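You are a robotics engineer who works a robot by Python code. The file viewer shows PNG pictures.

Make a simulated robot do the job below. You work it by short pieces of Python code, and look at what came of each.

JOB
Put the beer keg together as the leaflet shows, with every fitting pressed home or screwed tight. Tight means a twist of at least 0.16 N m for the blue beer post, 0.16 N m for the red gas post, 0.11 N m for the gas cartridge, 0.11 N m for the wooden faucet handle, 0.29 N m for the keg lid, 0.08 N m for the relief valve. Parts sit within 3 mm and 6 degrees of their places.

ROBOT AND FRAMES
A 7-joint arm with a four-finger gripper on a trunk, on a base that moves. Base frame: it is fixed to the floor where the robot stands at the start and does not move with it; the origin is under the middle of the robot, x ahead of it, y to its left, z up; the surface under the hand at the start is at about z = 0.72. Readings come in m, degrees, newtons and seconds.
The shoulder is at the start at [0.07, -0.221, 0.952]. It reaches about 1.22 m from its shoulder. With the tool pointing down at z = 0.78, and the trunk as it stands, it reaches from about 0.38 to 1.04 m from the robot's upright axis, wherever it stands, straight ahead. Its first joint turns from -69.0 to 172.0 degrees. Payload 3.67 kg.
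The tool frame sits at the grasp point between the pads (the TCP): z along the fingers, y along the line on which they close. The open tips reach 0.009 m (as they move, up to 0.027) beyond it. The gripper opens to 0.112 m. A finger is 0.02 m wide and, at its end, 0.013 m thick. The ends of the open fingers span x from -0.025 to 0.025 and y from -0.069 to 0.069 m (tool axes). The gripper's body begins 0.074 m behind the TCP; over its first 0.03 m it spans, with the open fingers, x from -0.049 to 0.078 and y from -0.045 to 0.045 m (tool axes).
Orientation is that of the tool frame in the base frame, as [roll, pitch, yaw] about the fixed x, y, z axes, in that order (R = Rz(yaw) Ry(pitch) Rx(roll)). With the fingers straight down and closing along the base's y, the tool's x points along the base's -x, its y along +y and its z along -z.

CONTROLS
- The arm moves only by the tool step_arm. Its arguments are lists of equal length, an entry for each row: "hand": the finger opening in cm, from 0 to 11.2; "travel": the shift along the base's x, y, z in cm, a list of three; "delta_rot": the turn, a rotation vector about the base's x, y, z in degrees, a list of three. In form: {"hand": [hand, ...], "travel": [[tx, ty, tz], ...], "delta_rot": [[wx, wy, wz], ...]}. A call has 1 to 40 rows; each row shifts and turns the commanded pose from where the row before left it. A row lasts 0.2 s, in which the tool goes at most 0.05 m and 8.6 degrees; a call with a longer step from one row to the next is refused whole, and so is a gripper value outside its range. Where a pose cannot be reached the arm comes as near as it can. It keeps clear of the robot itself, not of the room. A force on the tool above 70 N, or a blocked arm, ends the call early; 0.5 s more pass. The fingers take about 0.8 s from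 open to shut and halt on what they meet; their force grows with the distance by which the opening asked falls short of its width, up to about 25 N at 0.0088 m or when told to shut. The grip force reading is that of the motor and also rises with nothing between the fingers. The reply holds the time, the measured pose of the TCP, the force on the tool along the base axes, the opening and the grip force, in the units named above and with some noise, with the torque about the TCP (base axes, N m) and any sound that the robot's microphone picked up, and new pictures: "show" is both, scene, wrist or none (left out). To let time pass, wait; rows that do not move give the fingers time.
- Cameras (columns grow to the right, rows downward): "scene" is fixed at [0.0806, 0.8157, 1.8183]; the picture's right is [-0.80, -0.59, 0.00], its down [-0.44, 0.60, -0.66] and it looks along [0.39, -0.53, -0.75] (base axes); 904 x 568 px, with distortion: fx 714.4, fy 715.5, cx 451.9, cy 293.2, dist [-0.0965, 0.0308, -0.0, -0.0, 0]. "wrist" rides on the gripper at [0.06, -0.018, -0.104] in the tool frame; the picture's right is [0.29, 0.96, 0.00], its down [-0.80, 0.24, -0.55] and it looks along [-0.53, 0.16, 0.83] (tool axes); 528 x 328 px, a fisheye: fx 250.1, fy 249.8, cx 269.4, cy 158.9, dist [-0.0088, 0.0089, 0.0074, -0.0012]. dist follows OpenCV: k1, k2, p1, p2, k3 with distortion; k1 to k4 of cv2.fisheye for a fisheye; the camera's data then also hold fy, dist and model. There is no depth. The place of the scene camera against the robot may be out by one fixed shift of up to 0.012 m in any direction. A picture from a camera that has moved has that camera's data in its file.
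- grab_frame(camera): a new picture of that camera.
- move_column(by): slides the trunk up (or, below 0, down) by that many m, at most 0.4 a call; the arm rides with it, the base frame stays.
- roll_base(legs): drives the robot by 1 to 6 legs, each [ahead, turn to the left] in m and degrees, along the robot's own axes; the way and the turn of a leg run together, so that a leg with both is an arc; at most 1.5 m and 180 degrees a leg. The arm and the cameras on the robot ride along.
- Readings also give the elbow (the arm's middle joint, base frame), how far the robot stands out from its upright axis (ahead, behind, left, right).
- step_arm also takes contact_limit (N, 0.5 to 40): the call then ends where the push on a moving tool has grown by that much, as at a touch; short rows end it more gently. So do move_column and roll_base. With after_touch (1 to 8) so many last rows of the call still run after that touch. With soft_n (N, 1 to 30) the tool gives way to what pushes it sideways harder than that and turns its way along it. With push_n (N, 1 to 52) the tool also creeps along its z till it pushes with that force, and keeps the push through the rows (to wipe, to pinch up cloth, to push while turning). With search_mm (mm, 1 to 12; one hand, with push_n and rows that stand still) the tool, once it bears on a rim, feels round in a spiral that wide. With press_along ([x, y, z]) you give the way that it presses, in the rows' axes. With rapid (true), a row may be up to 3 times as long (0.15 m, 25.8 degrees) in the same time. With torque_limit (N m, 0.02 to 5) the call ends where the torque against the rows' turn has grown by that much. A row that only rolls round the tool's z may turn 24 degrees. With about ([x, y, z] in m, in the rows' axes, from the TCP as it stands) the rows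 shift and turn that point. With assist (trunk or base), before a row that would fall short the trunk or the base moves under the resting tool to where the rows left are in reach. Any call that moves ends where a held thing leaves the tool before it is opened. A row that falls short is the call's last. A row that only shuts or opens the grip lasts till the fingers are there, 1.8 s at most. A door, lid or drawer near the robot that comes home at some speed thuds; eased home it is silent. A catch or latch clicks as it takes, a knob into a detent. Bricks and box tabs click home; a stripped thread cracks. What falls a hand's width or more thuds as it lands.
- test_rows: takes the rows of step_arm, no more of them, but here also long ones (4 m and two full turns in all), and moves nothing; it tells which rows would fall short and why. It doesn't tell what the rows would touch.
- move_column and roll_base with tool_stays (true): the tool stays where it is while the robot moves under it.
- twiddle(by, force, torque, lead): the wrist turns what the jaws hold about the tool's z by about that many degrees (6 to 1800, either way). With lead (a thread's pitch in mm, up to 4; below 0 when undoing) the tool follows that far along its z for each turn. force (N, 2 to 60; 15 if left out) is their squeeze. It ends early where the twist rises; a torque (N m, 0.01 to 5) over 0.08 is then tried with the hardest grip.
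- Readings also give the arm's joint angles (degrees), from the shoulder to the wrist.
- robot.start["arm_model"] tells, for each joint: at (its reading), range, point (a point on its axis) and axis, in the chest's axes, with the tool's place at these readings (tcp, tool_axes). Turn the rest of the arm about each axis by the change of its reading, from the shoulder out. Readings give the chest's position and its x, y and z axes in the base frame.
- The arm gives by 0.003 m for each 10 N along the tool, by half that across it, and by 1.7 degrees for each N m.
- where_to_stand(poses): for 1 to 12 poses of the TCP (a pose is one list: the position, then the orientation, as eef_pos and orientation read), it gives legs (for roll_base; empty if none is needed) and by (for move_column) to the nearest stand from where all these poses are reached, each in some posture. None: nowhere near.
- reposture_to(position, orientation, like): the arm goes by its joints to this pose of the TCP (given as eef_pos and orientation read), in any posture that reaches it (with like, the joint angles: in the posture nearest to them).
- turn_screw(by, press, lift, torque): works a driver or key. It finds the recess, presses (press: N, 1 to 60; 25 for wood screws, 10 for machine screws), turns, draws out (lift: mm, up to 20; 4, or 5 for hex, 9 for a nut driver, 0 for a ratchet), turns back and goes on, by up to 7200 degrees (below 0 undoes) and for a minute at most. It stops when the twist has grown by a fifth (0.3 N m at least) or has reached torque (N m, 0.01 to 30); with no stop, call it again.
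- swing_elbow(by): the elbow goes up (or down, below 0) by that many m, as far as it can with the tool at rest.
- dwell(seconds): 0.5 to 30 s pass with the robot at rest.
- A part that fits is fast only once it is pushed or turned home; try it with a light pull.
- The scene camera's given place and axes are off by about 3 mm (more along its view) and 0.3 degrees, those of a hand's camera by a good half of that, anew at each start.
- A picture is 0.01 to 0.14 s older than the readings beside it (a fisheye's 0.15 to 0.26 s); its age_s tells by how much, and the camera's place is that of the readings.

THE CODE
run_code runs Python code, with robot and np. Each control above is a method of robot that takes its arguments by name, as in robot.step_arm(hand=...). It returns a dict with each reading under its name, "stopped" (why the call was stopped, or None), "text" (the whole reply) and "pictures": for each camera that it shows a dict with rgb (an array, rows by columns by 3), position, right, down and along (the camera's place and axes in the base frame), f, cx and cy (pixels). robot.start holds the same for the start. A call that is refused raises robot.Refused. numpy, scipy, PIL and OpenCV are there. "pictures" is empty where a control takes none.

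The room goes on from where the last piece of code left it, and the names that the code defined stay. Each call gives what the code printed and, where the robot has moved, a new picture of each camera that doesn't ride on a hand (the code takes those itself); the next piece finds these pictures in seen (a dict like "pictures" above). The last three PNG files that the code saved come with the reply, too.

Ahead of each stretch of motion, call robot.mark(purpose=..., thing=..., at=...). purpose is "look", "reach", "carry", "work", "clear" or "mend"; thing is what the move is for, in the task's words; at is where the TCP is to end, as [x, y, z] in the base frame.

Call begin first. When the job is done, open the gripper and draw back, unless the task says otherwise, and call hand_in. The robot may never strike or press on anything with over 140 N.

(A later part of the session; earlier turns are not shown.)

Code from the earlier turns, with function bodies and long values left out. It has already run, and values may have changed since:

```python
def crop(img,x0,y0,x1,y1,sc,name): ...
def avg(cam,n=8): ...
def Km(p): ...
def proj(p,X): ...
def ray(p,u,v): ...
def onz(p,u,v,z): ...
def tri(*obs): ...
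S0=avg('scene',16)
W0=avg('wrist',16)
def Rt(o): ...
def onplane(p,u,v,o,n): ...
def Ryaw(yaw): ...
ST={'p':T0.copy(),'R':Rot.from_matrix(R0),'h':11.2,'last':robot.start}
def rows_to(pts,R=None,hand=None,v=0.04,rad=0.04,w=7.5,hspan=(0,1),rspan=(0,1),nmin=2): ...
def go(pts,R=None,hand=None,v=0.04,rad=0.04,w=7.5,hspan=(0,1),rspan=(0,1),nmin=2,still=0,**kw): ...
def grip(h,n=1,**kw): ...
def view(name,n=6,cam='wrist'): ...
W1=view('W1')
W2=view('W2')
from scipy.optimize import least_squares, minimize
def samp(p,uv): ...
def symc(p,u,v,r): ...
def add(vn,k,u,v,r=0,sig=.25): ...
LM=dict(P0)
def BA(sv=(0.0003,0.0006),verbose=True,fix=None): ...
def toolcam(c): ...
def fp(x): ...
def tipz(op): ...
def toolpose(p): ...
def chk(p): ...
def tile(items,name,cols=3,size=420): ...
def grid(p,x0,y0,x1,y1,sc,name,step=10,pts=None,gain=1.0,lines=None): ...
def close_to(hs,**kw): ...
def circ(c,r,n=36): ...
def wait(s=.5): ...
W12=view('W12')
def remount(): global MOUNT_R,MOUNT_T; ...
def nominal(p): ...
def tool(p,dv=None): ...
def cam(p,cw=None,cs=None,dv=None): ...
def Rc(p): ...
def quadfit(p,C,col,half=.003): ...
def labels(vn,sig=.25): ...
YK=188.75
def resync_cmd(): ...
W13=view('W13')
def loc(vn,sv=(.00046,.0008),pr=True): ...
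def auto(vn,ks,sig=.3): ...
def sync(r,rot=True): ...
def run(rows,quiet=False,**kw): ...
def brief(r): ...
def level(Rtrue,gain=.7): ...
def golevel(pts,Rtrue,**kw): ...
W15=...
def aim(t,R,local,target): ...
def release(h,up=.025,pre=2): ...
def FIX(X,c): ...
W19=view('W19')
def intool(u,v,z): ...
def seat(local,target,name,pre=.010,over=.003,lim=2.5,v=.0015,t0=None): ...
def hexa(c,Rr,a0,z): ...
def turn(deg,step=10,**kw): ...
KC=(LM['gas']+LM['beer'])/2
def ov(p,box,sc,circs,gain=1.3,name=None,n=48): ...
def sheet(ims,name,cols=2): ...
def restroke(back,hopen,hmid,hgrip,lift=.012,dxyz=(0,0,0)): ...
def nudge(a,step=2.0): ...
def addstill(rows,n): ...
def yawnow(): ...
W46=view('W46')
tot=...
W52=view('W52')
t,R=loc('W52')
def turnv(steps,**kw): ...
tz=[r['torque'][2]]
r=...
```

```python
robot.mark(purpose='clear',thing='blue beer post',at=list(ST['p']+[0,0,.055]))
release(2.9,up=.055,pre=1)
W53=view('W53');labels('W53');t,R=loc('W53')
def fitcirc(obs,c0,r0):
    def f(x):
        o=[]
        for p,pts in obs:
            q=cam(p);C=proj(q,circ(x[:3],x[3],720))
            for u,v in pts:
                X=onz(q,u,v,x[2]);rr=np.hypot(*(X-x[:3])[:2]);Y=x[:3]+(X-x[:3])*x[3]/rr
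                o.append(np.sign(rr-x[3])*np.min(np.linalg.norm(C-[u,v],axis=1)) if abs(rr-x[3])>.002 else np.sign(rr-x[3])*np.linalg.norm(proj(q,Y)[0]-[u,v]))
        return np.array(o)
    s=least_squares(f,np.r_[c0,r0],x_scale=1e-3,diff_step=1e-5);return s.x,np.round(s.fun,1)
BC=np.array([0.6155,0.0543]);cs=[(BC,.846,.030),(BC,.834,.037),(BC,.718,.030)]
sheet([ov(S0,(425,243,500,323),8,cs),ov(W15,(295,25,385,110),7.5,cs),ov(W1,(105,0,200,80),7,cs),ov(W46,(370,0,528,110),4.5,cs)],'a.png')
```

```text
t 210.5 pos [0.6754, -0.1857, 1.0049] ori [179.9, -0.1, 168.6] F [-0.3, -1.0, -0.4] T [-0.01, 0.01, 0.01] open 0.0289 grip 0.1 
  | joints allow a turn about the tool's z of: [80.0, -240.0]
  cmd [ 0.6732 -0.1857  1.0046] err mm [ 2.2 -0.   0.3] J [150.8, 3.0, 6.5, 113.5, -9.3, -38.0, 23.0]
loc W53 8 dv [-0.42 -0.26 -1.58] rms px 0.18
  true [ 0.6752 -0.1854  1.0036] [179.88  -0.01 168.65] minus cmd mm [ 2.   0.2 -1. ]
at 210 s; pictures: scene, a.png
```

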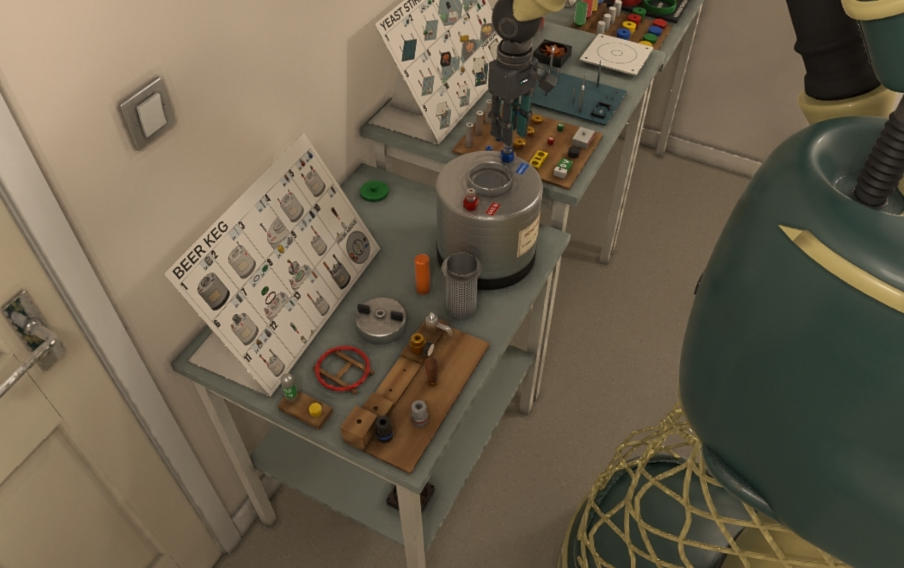

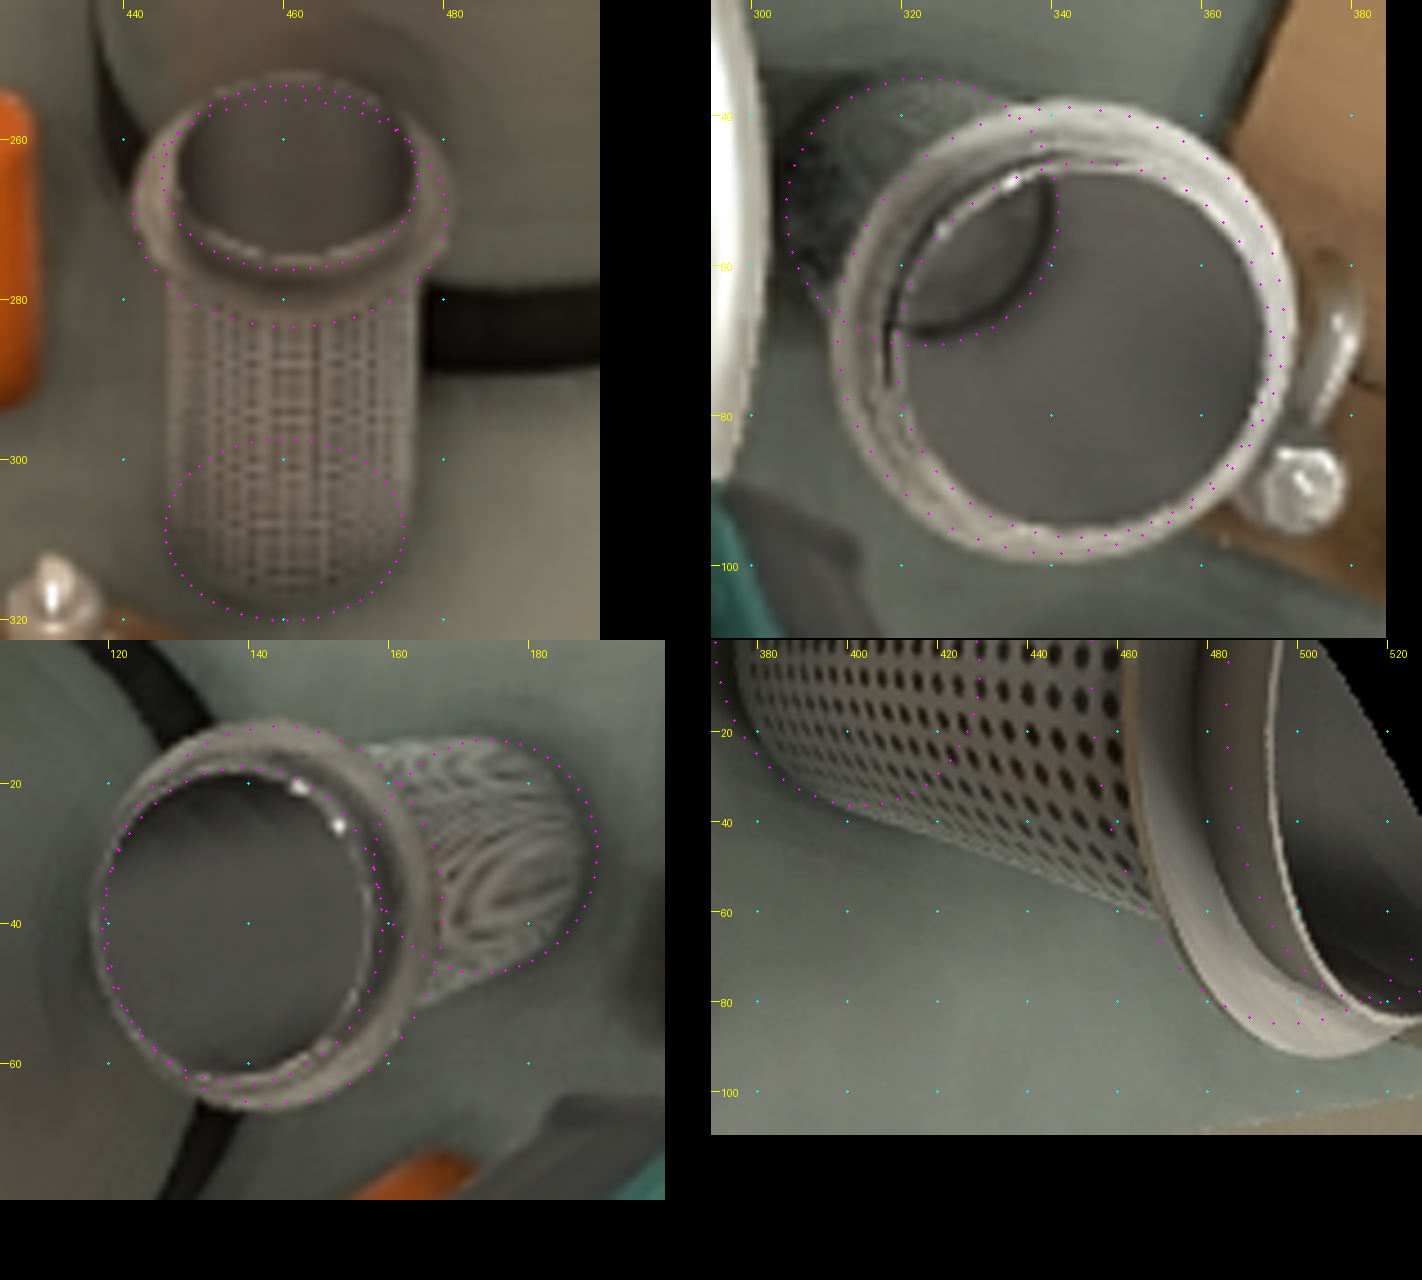

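```python
BC=np.array([0.6152,0.0540,0.8495]);LM['basket']=BC
robot.mark(purpose='reach',thing='filter basket',at=list(BC+[0,0,.0177]))
tg=BC+[-.002,-.001,.085]
rows=rows_to([ST['p']+[-.005,0.01,.015],[0.615,0.05,1.02],tg],R=Ryaw(128.75),hand=7.6,v=.045,rad=[.015,.05],w=8)
print(robot.test_rows(**rows)['text'])
run(addstill(rows,2))
W54=view('W54');labels('W54');auto('W54',dict(reg=.007,lidhole=.006));t,R=loc('W54');print(ST['last']['elbow'])
cs=[(BC,.8495,.030),(BC,.8375,.0375)]
ov(W54,(150,10,400,200),5.5,cs,name='a.png',n=72)
```

```text
every row is in reach
t 213.4 pos [0.6148, 0.0524, 0.9359] ori [179.9, 0.1, 128.9] F [0.5, 0.5, 0.3] T [-0.02, 0.02, 0.02] open 0.0766 grip 0.0 
  | mean force: [-0.02, 0.12, -0.11]
  | joints allow a turn about the tool's z of: [0.0, -310.0]
  cmd [0.6132 0.053  0.9345] err mm [ 1.6 -0.6  1.4] J [146.5, -13.2, 23.7, 113.5, -5.6, -30.9, 82.7]
loc W54 1 dv [ 0.01 -0.19 -0.05] rms px 0.1
  true [0.6155 0.0532 0.9353] [179.9    0.09 128.89] minus cmd mm [2.3 0.2 0.8]
[0.3772, -0.0899, 1.5495]
at 213 s; pictures: scene, a.png
```

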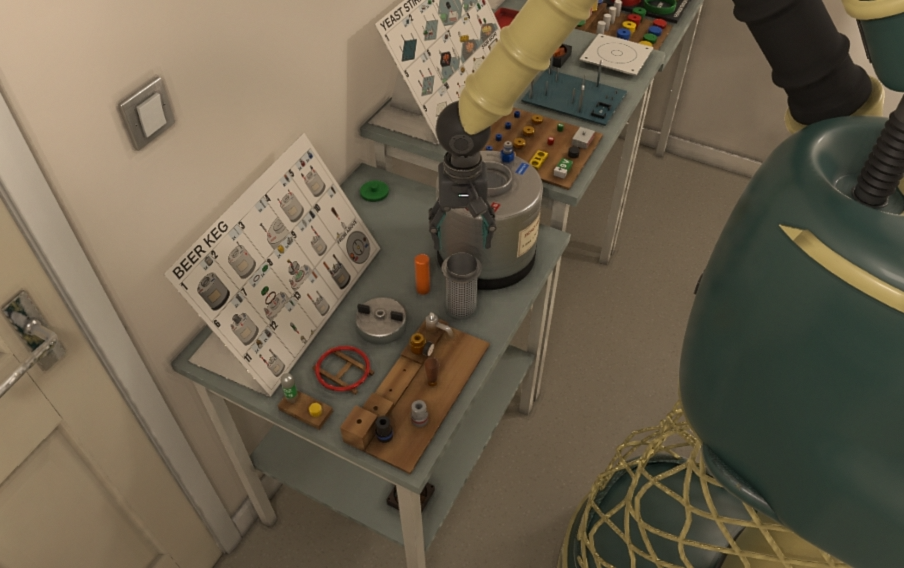

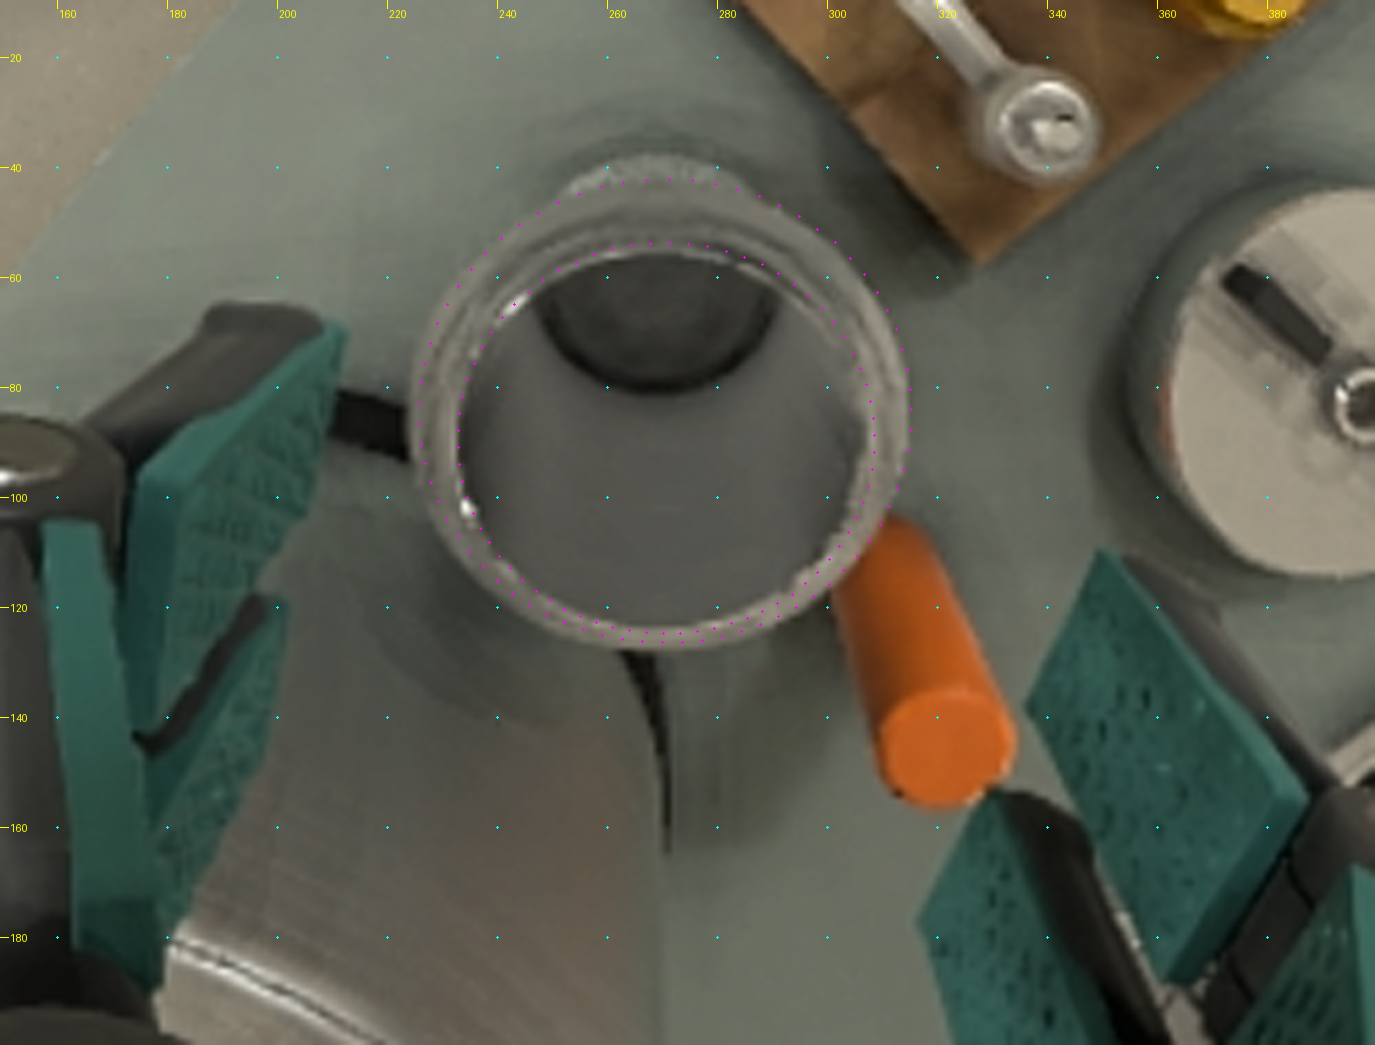

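```python
q=cam(W54);X=onz(q,*(proj(q,BC)[0]+[-.9,.6]),BC[2]);print(X)
d=aim(t,R,[0,0,.0177],X);golevel(ST['p']+d,R,hand=7.2,v=.02)
r=close_to([6.5,5.9,5.3])
W55=view('W55');t,R=loc('W55')
cs=[(t+R@[0,0,.0177],.8495,.030),(t+R@[0,0,.0177],.8375,.0375)]
ov(W55,(160,30,390,220),5.5,cs,name='a.png',n=72,gain=1.5)
```

```text
[0.6152 0.0531 0.8495]
t 215.1 pos [0.6151, 0.0533, 0.8677] ori [180.0, 0.0, 128.9] F [0.8, 0.9, 0.3] T [0.0, -0.02, 0.02] open 0.0725 grip 0.3 
  | joints allow a turn about the tool's z of: [0.0, -310.0]
  cmd [0.6129 0.0529 0.8664] err mm [2.2 0.4 1.3] J [140.2, -15.4, 22.0, 113.1, -7.2, -24.9, 84.1]
t 216.2 pos [0.6154, 0.053, 0.8673] ori [180.0, 0.0, 129.1] F [-0.4, -0.2, 0.4] T [0.01, 0.0, -0.01] open 0.0576 grip 10.9 
  | mean force: [-0.21, 0.04, 0.23]
  | joints allow a turn about the tool's z of: [0.0, -310.0]
  cmd [0.6129 0.0529 0.8664] err mm [2.5 0.1 0.9] J [140.1, -15.4, 22.0, 113.1, -7.2, -24.8, 84.0]
  true [0.6158 0.0533 0.8668] [179.98   0.02 129.  ] minus cmd mm [3.  0.3 0.4]
at 216 s; pictures: scene, a.png
```

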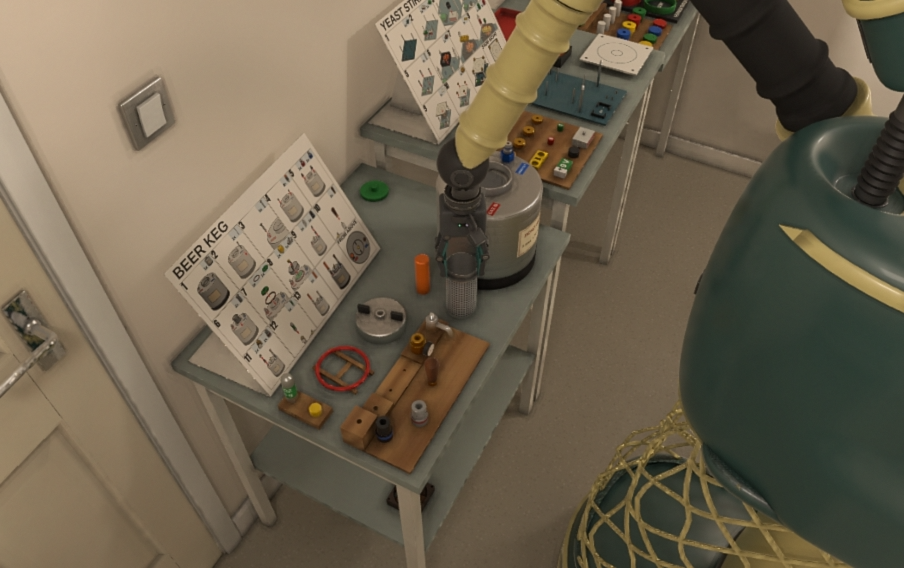

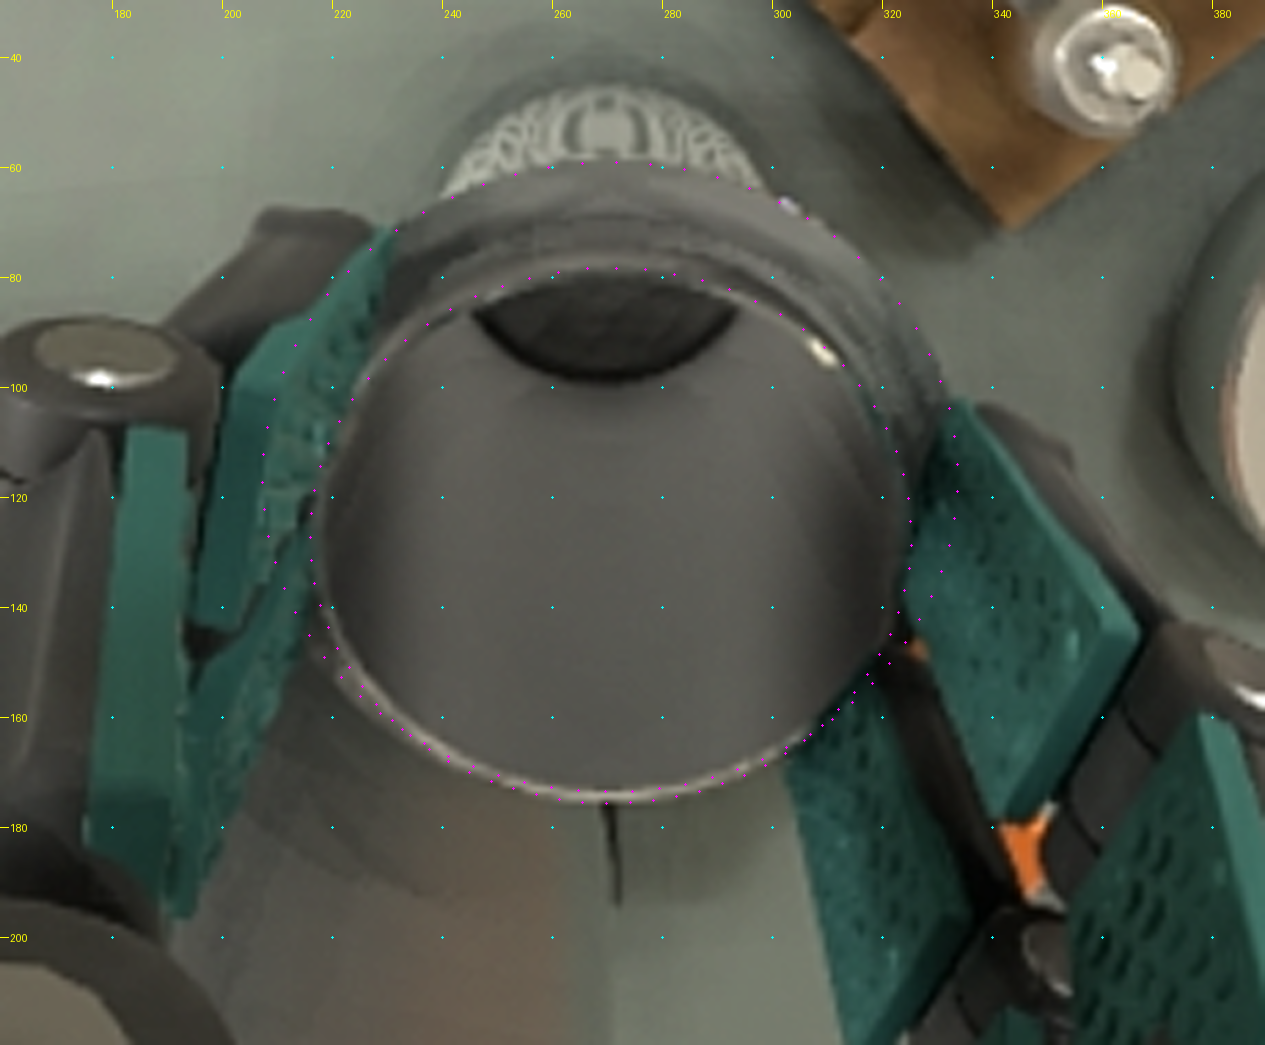

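```python
robot.mark(purpose='carry',thing='filter basket',at=[KC[0],KC[1],0.962])
p0=ST['p'].copy();tg=np.array([KC[0]-.002,KC[1]-.0005,1.10])
rows=rows_to([p0*[1,1,0]+[0,0,1.14],tg+[0,0,.04],tg],R=Ryaw(158.75),hand=5.0,v=.04,rad=[.035,.03],hspan=(0,.01),rspan=(.35,.95))
run(addstill(rows,2))
W56=view('W56');S56=view('S56',cam='scene');print(labels('W56'));t,R=loc('W56')
bot=t+R@[0,0,.149]
sheet([ov(W56,(190,0,360,140),4.5,[(KC,.937,.0423),(bot,bot[2],.0295)],n=72),ov(S56,(450,90,530,205),5.5,[(KC,.937,.0423),(bot,bot[2],.0295)])],'a.png')
```

```text
t 219.9 pos [0.6628, -0.1051, 1.1003] ori [-180.0, -0.1, 158.9] F [-1.1, 0.4, -0.9] T [0.03, 0.02, 0.0] open 0.0576 grip 19.3 
  | mean force: [0.17, 0.16, -0.8]
  | joints allow a turn about the tool's z of: [110.0, -260.0]
  cmd [ 0.6611 -0.1047  1.1   ] err mm [ 1.7 -0.4  0.3] J [154.7, 10.2, 22.2, 110.9, -23.6, -51.0, 53.0]
8
loc W56 8 dv [0.51 0.78 0.31] rms px 0.15
  true [ 0.663  -0.1044  1.0998] [180.    -0.05 158.94] minus cmd mm [ 1.9  0.3 -0.2]
at 220 s; pictures: scene, a.png
```

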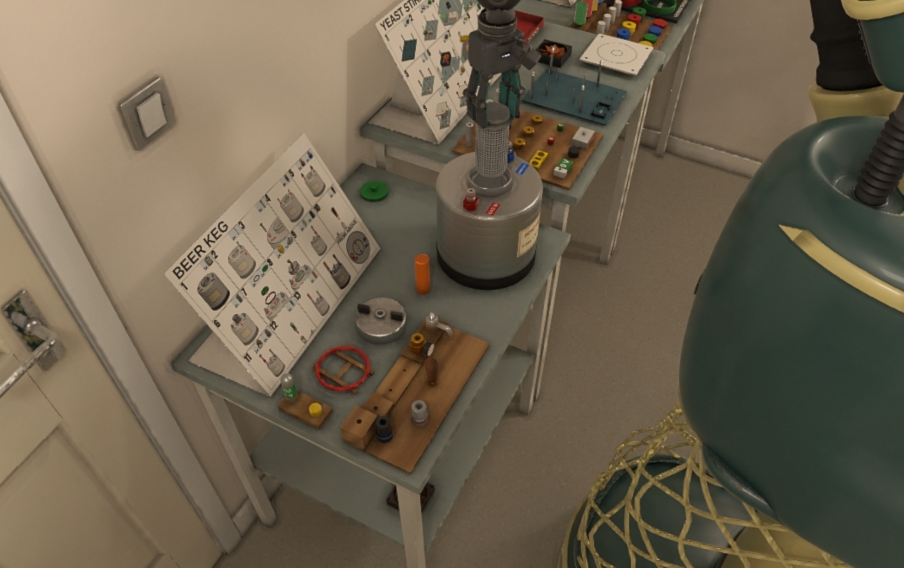

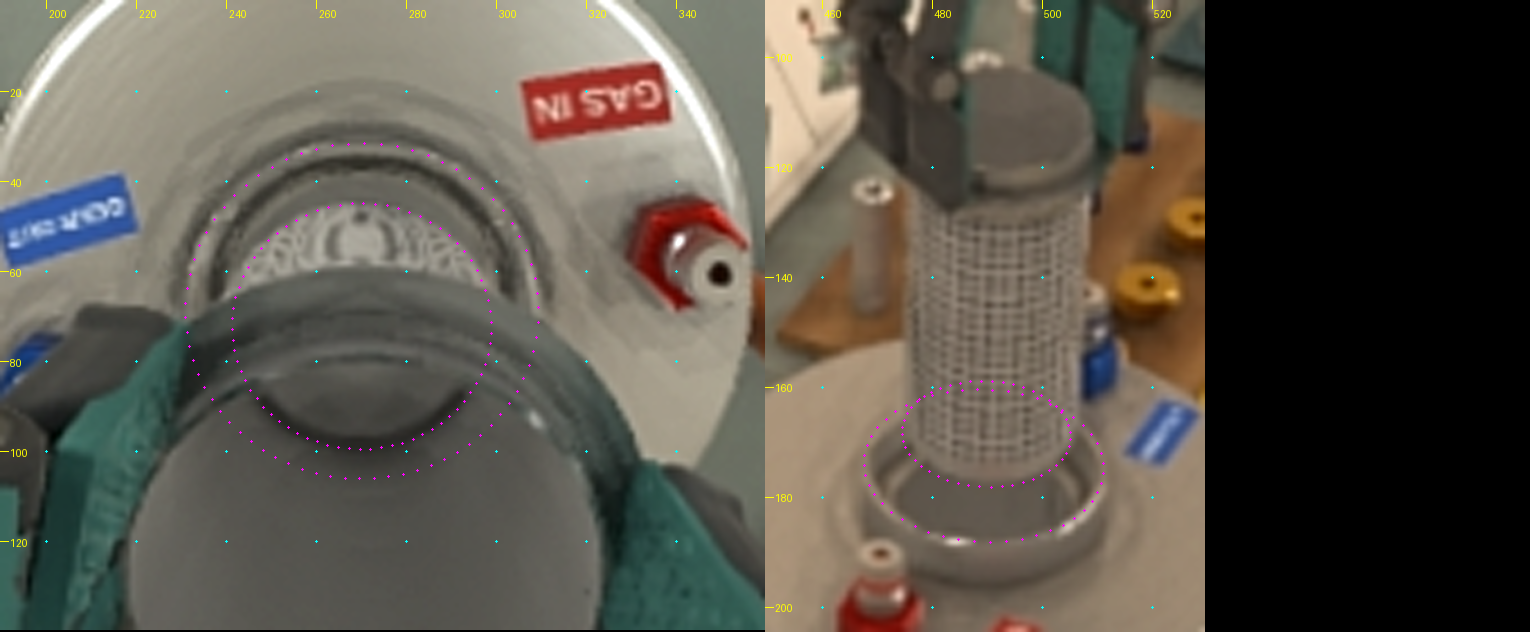

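```python
d=aim(t,R,[0,0,0],[KC[0],KC[1],.976]);go(ST['p']+d,v=.02,still=1)
W57=view('W57');labels('W57');t,R=loc('W57')
d=aim(t,R,[0,0,.03],[KC[0],KC[1],.9305]);print(d*1e3);p0=ST['p']+[d[0],d[1],0]
r=go([p0+[0,0,-.001],p0+[0,0,d[2]-.002]],v=.002,rad=.001,contact_limit=3)
W58=view('W58');S58=view('S58',cam='scene');labels('W58');t,R=loc('W58')
sheet([ov(W58,(180,30,370,200),4.5,[(KC,.937,.0423)],n=72),ov(S58,(450,120,530,205),8,[])],'a.png')
```

```text
t 222.2 pos [0.6632, -0.1036, 0.977] ori [-180.0, -0.1, 158.9] F [0.7, 0.3, -0.5] T [-0.02, 0.01, -0.02] open 0.0576 grip 18.8 
  | joints allow a turn about the tool's z of: [110.0, -260.0]
  cmd [ 0.6613 -0.1045  0.9762] err mm [1.9 0.9 0.8] J [145.8, 7.1, 19.5, 114.0, -27.5, -38.1, 56.0]
loc W57 8 dv [ 0.01 -1.12 -0.28] rms px 0.14
  true [ 0.6634 -0.1046  0.9759] [-179.95   -0.04  158.99] minus cmd mm [ 2.1 -0.1 -0.2]
[ -0.2205   0.4172 -15.4292]
t 224.7 pos [0.6627, -0.1038, 0.9634] ori [-180.0, -0.1, 158.9] F [-1.8, 1.2, 2.8] T [0.2, -0.01, 0.0] open 0.0576 grip 19.4 STOP
  | joints allow a turn about the tool's z of: [110.0, -260.0]
  | stopped in row 10: the force on the tool changed by as much as was asked; the commanded pose now lies on the row's line, as far along as the tool got
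  cmd [ 0.6611 -0.1041  0.9634] err mm [ 1.6  0.3 -0. ] J [144.9, 6.5, 19.0, 114.2, -27.6, -36.7, 56.1]
loc W58 8 dv [ 0.38 -0.29  0.68] rms px 0.18
  true [ 0.6627 -0.1039  0.9638] [-179.96   -0.06  159.02] minus cmd mm [1.7 0.3 0.4]
at 225 s; pictures: scene, a.png
```

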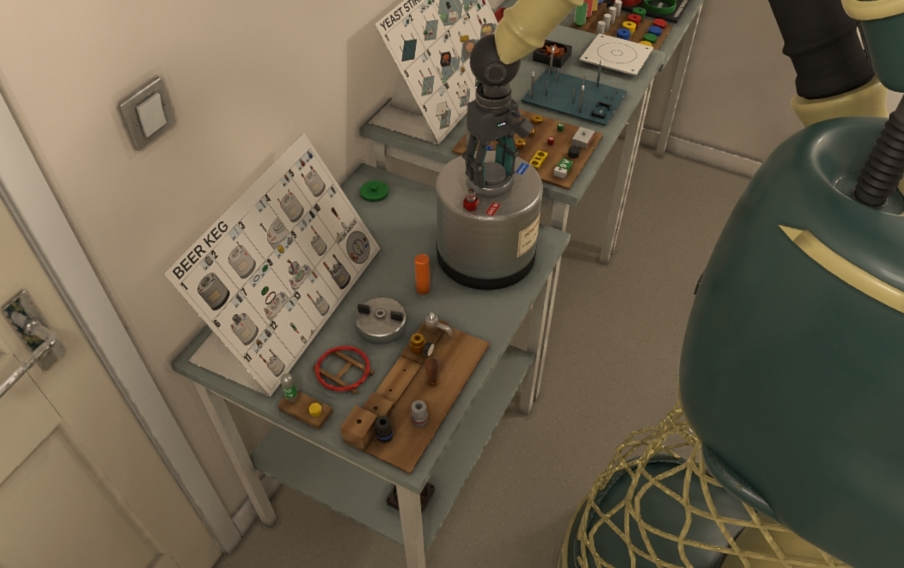

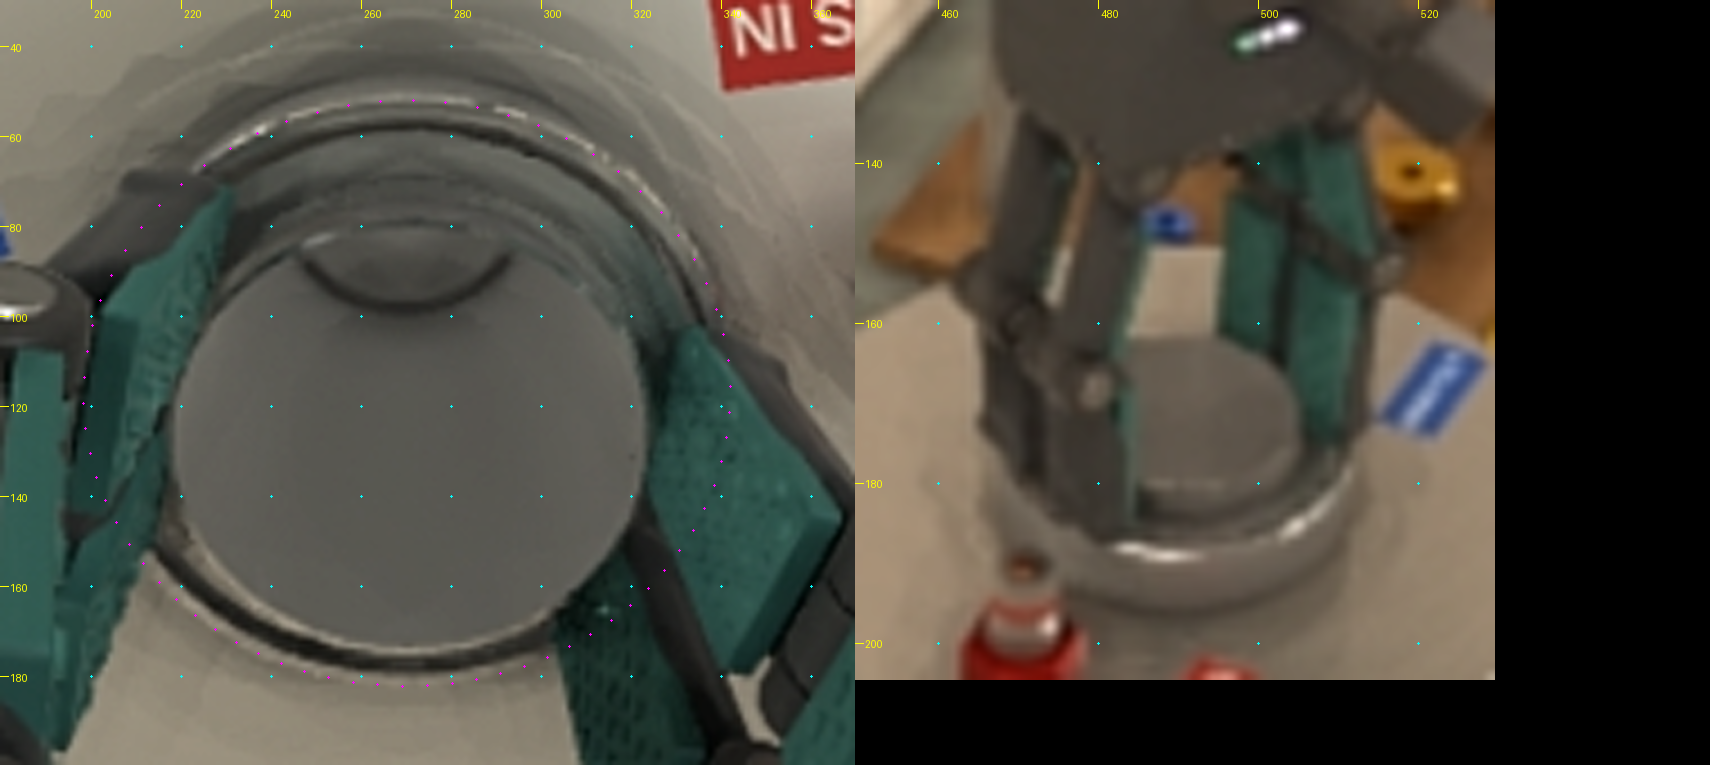

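```python
robot.mark(purpose='clear',thing='filter basket',at=list(ST['p']+[0,0,.05]))
release(7.0,up=.05,pre=2)
W59=view('W59');S59=view('S59',cam='scene');labels('W59');t,R=loc('W59')
cs=[(KC,.937,.0423),(KC,.9325,.0295),(KC,.9205,.0375)]
RC=np.array([0.7025,0.3105]);rs=[(RC,.727,.0475),(RC,.727,.0415)]
sheet([ov(W59,(200,20,340,160),5,cs,n=72),ov(S59,(455,140,525,205),10,cs)],'a.png')
sheet([ov(S0,(305,335,380,400),9,rs),ov(W1,(262,75,338,148),9,rs),ov(W13,(135,100,235,200),6.5,rs),ov(W12,(445,125,505,185),11,rs)],'b.png')
```

```text
t 226.7 pos [0.6637, -0.1039, 1.0137] ori [179.9, -0.1, 158.9] F [0.2, 0.4, 0.1] T [-0.06, 0.0, -0.03] open 0.0701 grip 0.1 
  | joints allow a turn about the tool's z of: [110.0, -260.0]
  cmd [ 0.6611 -0.1041  1.014 ] err mm [ 2.6  0.2 -0.3] J [148.8, 7.9, 20.1, 113.4, -25.7, -41.8, 54.6]
loc W59 8 dv [-0.21 -0.28 -3.03] rms px 0.19
  true [ 0.6634 -0.1038  1.0109] [179.91  -0.06 158.96] minus cmd mm [ 2.4  0.3 -3.1]
at 227 s; pictures: scene, a.png, b.png
```

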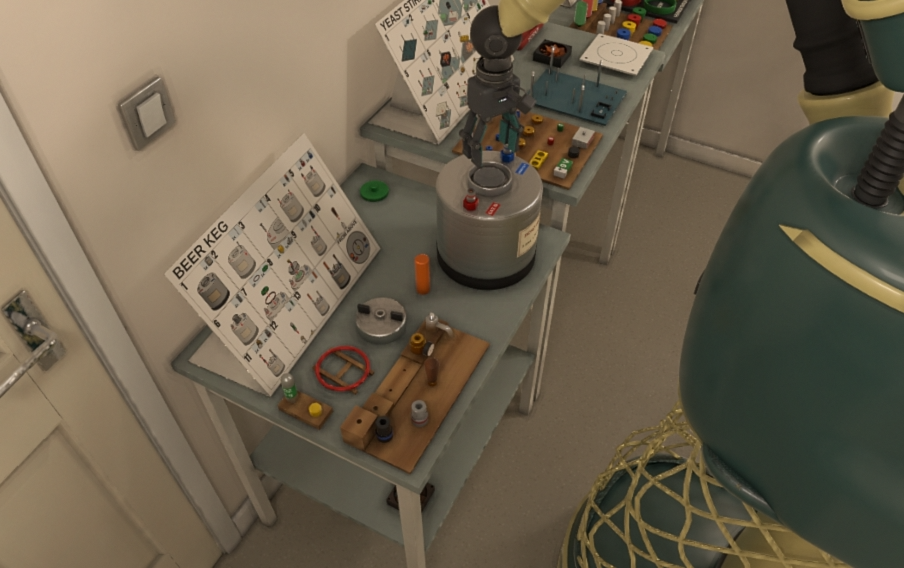

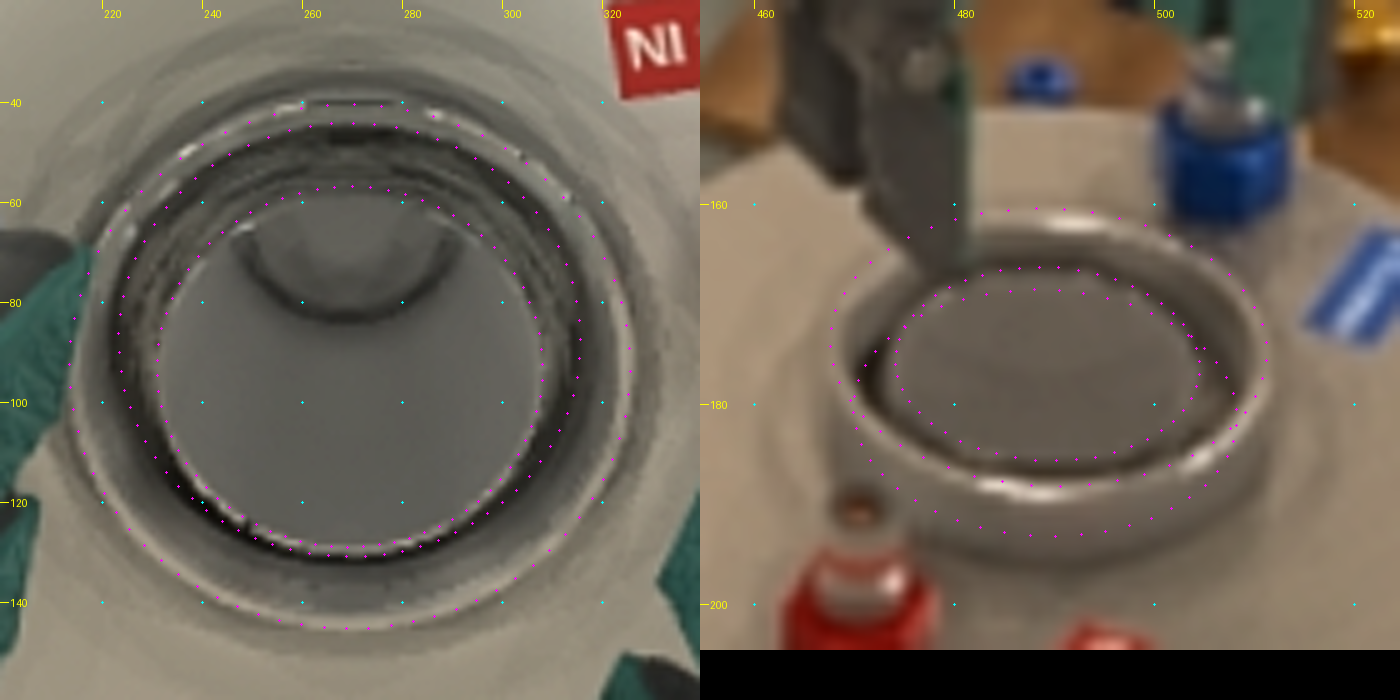

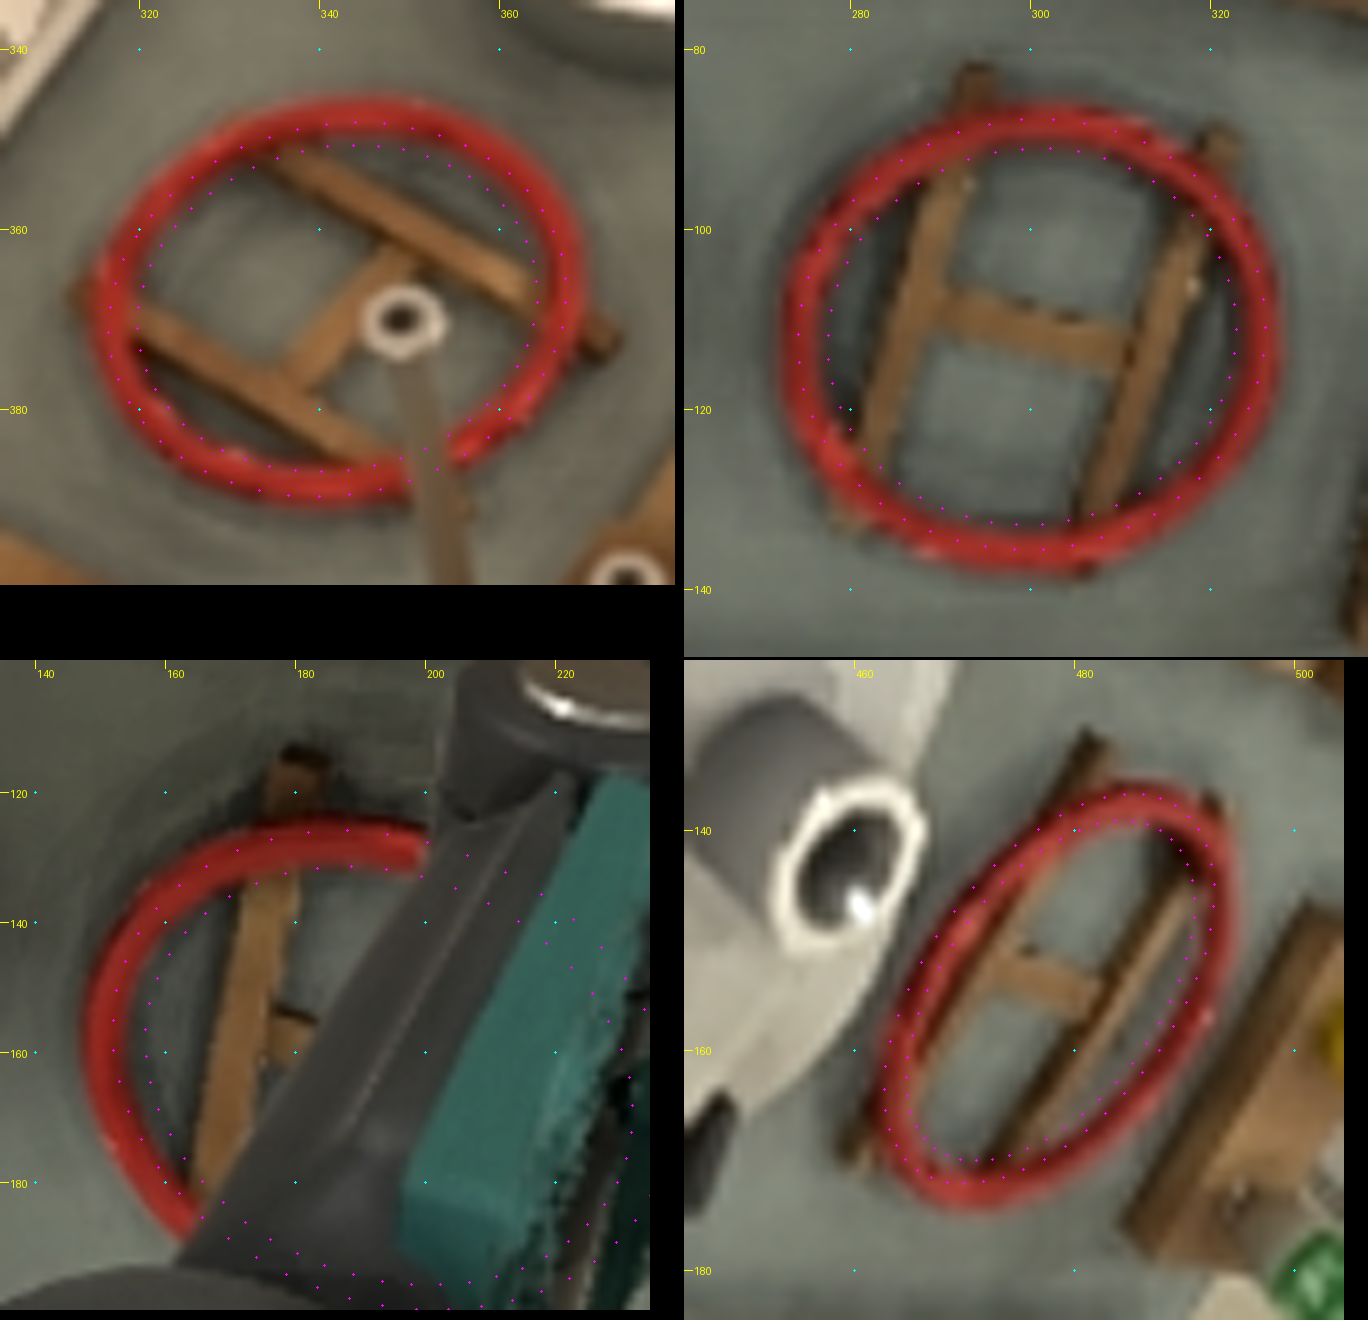

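```python
def ringpts(p,c,r,half=.008,n=60):
    q=cam(p);out=[]
    for a in np.linspace(0,2*np.pi,n,endpoint=False):
        s=np.linspace(-half,half,49);X=c+np.outer(r+s,[np.cos(a),np.sin(a),0]);uv=proj(q,X)
        if uv.min()<1 or uv[:,0].max()>p['rgb'].shape[1]-2 or uv[:,1].max()>p['rgb'].shape[0]-2: continue
        C=samp(p,uv);w=(C[:,0]-2*C[:,1]+C[:,2])/(C.sum(1)+20)
        m=w>max(.10,.5*w.max())
        if m.sum()<10 or m[0] or m[-1]: continue
        wd=m.sum()*(s[1]-s[0])
        if wd<.0055: continue
        out.append(uv[m].mean(0))
    return np.array(out)
def fitring(views,x0):
    D=[(cam(p),ringpts(p,x0[:3],x0[3])) for p in views];print([len(d[1]) for d in D])
    def f(x): return np.concatenate([[(np.hypot(*(onz(q,u,v,x[2])-x[:3])[:2])-x[3])*1e3 for u,v in P] for q,P in D if len(P)])
    s=least_squares(f,x0,x_scale=1e-3,loss='soft_l1',f_scale=.5);print(s.x,np.std(s.fun));return s.x
xr=fitring([S0,W0,W1,W2,W13,W19],np.r_[RC,.728,.0475]);RC3=xr[:3];LM['ring']=RC3
robot.mark(purpose='reach',thing='red O-ring',at=list(RC3+[0,0,.0085]))
tg=RC3+[-.002,-.001,.075]
rows=rows_to([ST['p']+[0,0.02,.012],[0.69,0.18,1.0],tg+[0,0,.07],tg],R=Ryaw(YK),hand=11.2,v=.045,rad=[.015,.08,.05],w=8,hspan=(.1,.8))
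print(robot.test_rows(**rows)['text'])
run(addstill(rows,2))
W60=view('W60');auto('W60',dict(lidhole=.006,black=.008,reg=.007));t,R=loc('W60');print(ST['last']['elbow'])
ov(W60,(0,0,528,328),2.8,[(RC3,RC3[2],xr[3])],name='a.png',n=72)
```

```text
[59, 49, 60, 29, 24, 28]
[0.7022 0.3098 0.7298 0.0469] 0.43788396704072713
every row is in reach
t 230.3 pos [0.7018, 0.3095, 0.8061] ori [179.9, -0.1, -171.4] F [-0.4, 0.5, -0.2] T [0.03, -0.01, 0.02] open 0.1104 grip 0.2 
  | mean force: [-0.09, -0.08, -0.34]
  | joints allow a turn about the tool's z of: [120.0, -240.0]
  cmd [0.7002 0.3088 0.8048] err mm [1.6 0.7 1.3] J [112.0, -16.7, 45.4, 76.1, -48.1, -51.5, 60.0]
loc W60 1 dv [ 0.36  0.33 -0.05] rms px 0.14
  true [0.7015 0.3098 0.8061] [ 179.85   -0.1  -171.43] minus cmd mm [1.3 1.  1.2]
[0.5341, -0.0454, 1.3098]
at 230 s; pictures: scene, a.png
```

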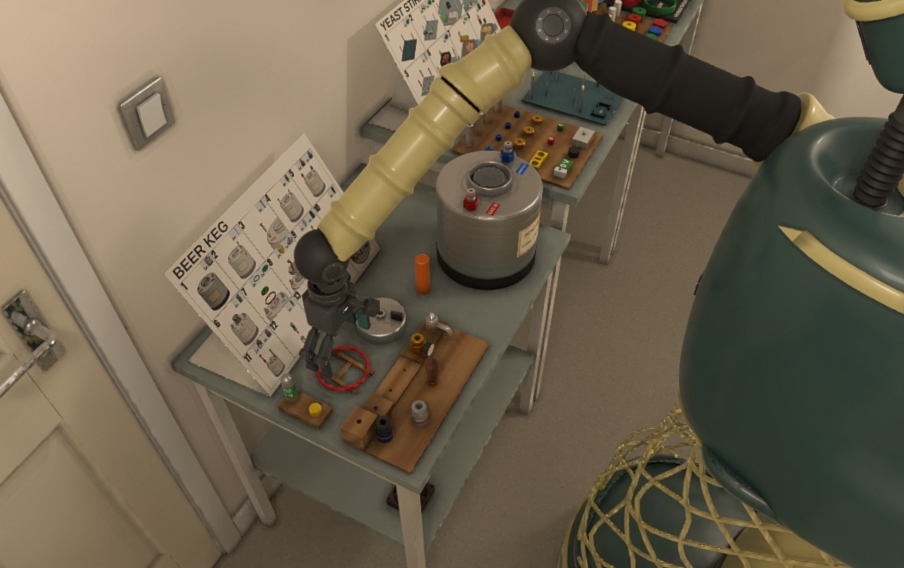

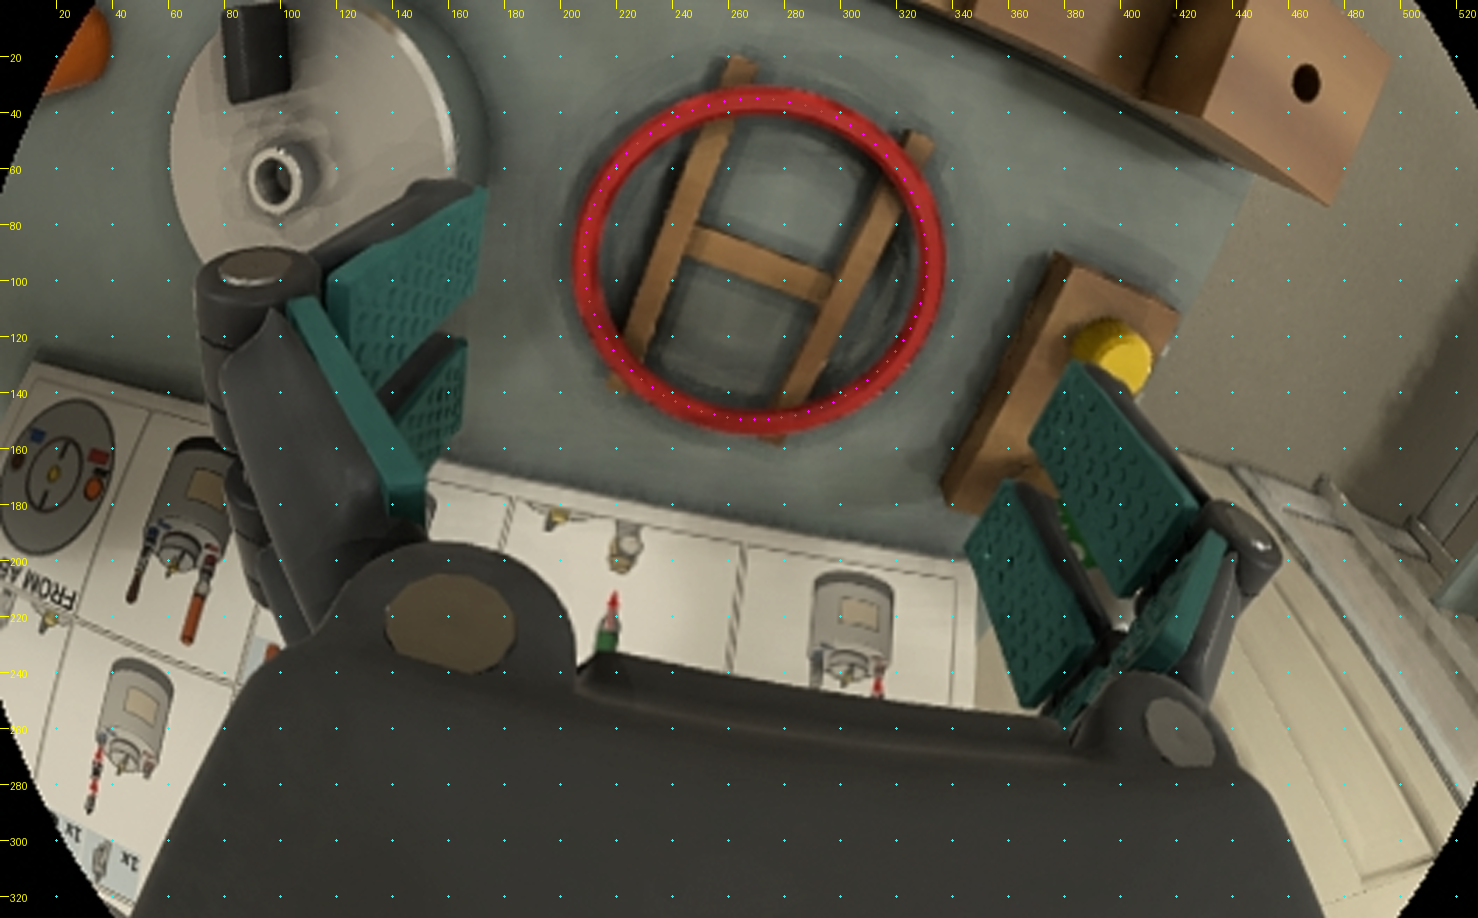

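```python
d=aim(t,R,[0,0,.0095],RC3);golevel(ST['p']+d,R,v=.02)
r=close_to([10.5,10.0,9.6])
W61=view('W61');t,R=loc('W61')
def ring_in_hand(p):
    t,R=tool(p);q=cam(p);c=t+R@[0,0,.0095];P=ringpts(p,c,.047);print(len(P))
    def f(x): return np.array([(np.hypot(*(onz(q,u,v,x[2])-x[:3])[:2])-.0469)*1e3 for u,v in P])
    s=least_squares(f,c,x_scale=1e-3,loss='soft_l1',f_scale=.5);l=R.T@(s.x-t);print('ring in tool mm',l*1e3,np.std(s.fun));return l
l=ring_in_hand(W61)
ov(W61,(120,20,420,250),4.5,[(t+R@l,(t+R@l)[2],.0469)],name='a.png',n=72)
```

```text
t 231.7 pos [0.7029, 0.3093, 0.7383] ori [179.9, -0.1, -171.5] F [-0.3, -0.6, 0.2] T [-0.01, 0.04, 0.01] open 0.1104 grip 0.1 
  | joints allow a turn about the tool's z of: [120.0, -240.0]
  cmd [0.7009 0.3087 0.7381] err mm [2.  0.6 0.2] J [105.4, -17.4, 44.3, 73.3, -53.2, -50.1, 61.9]
t 233.4 pos [0.7015, 0.3098, 0.7395] ori [-179.8, 0.1, -170.8] F [-0.4, 0.4, 1.1] T [0.06, 0.01, 0.0] open 0.1005 grip 10.4 
  | mean force: [0.03, 0.0, 0.68]
  | joints allow a turn about the tool's z of: [120.0, -240.0]
  cmd [0.7009 0.3087 0.7381] err mm [0.6 1.1 1.4] J [104.9, -17.1, 44.9, 73.3, -54.8, -50.7, 62.3]
  true [0.7015 0.3094 0.7388] [-179.83    0.11 -170.83] minus cmd mm [0.7 0.7 0.7]
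60
ring in tool mm [-0.397  -0.479   7.8952] 0.2585425697842551
at 233 s; pictures: scene, a.png
```

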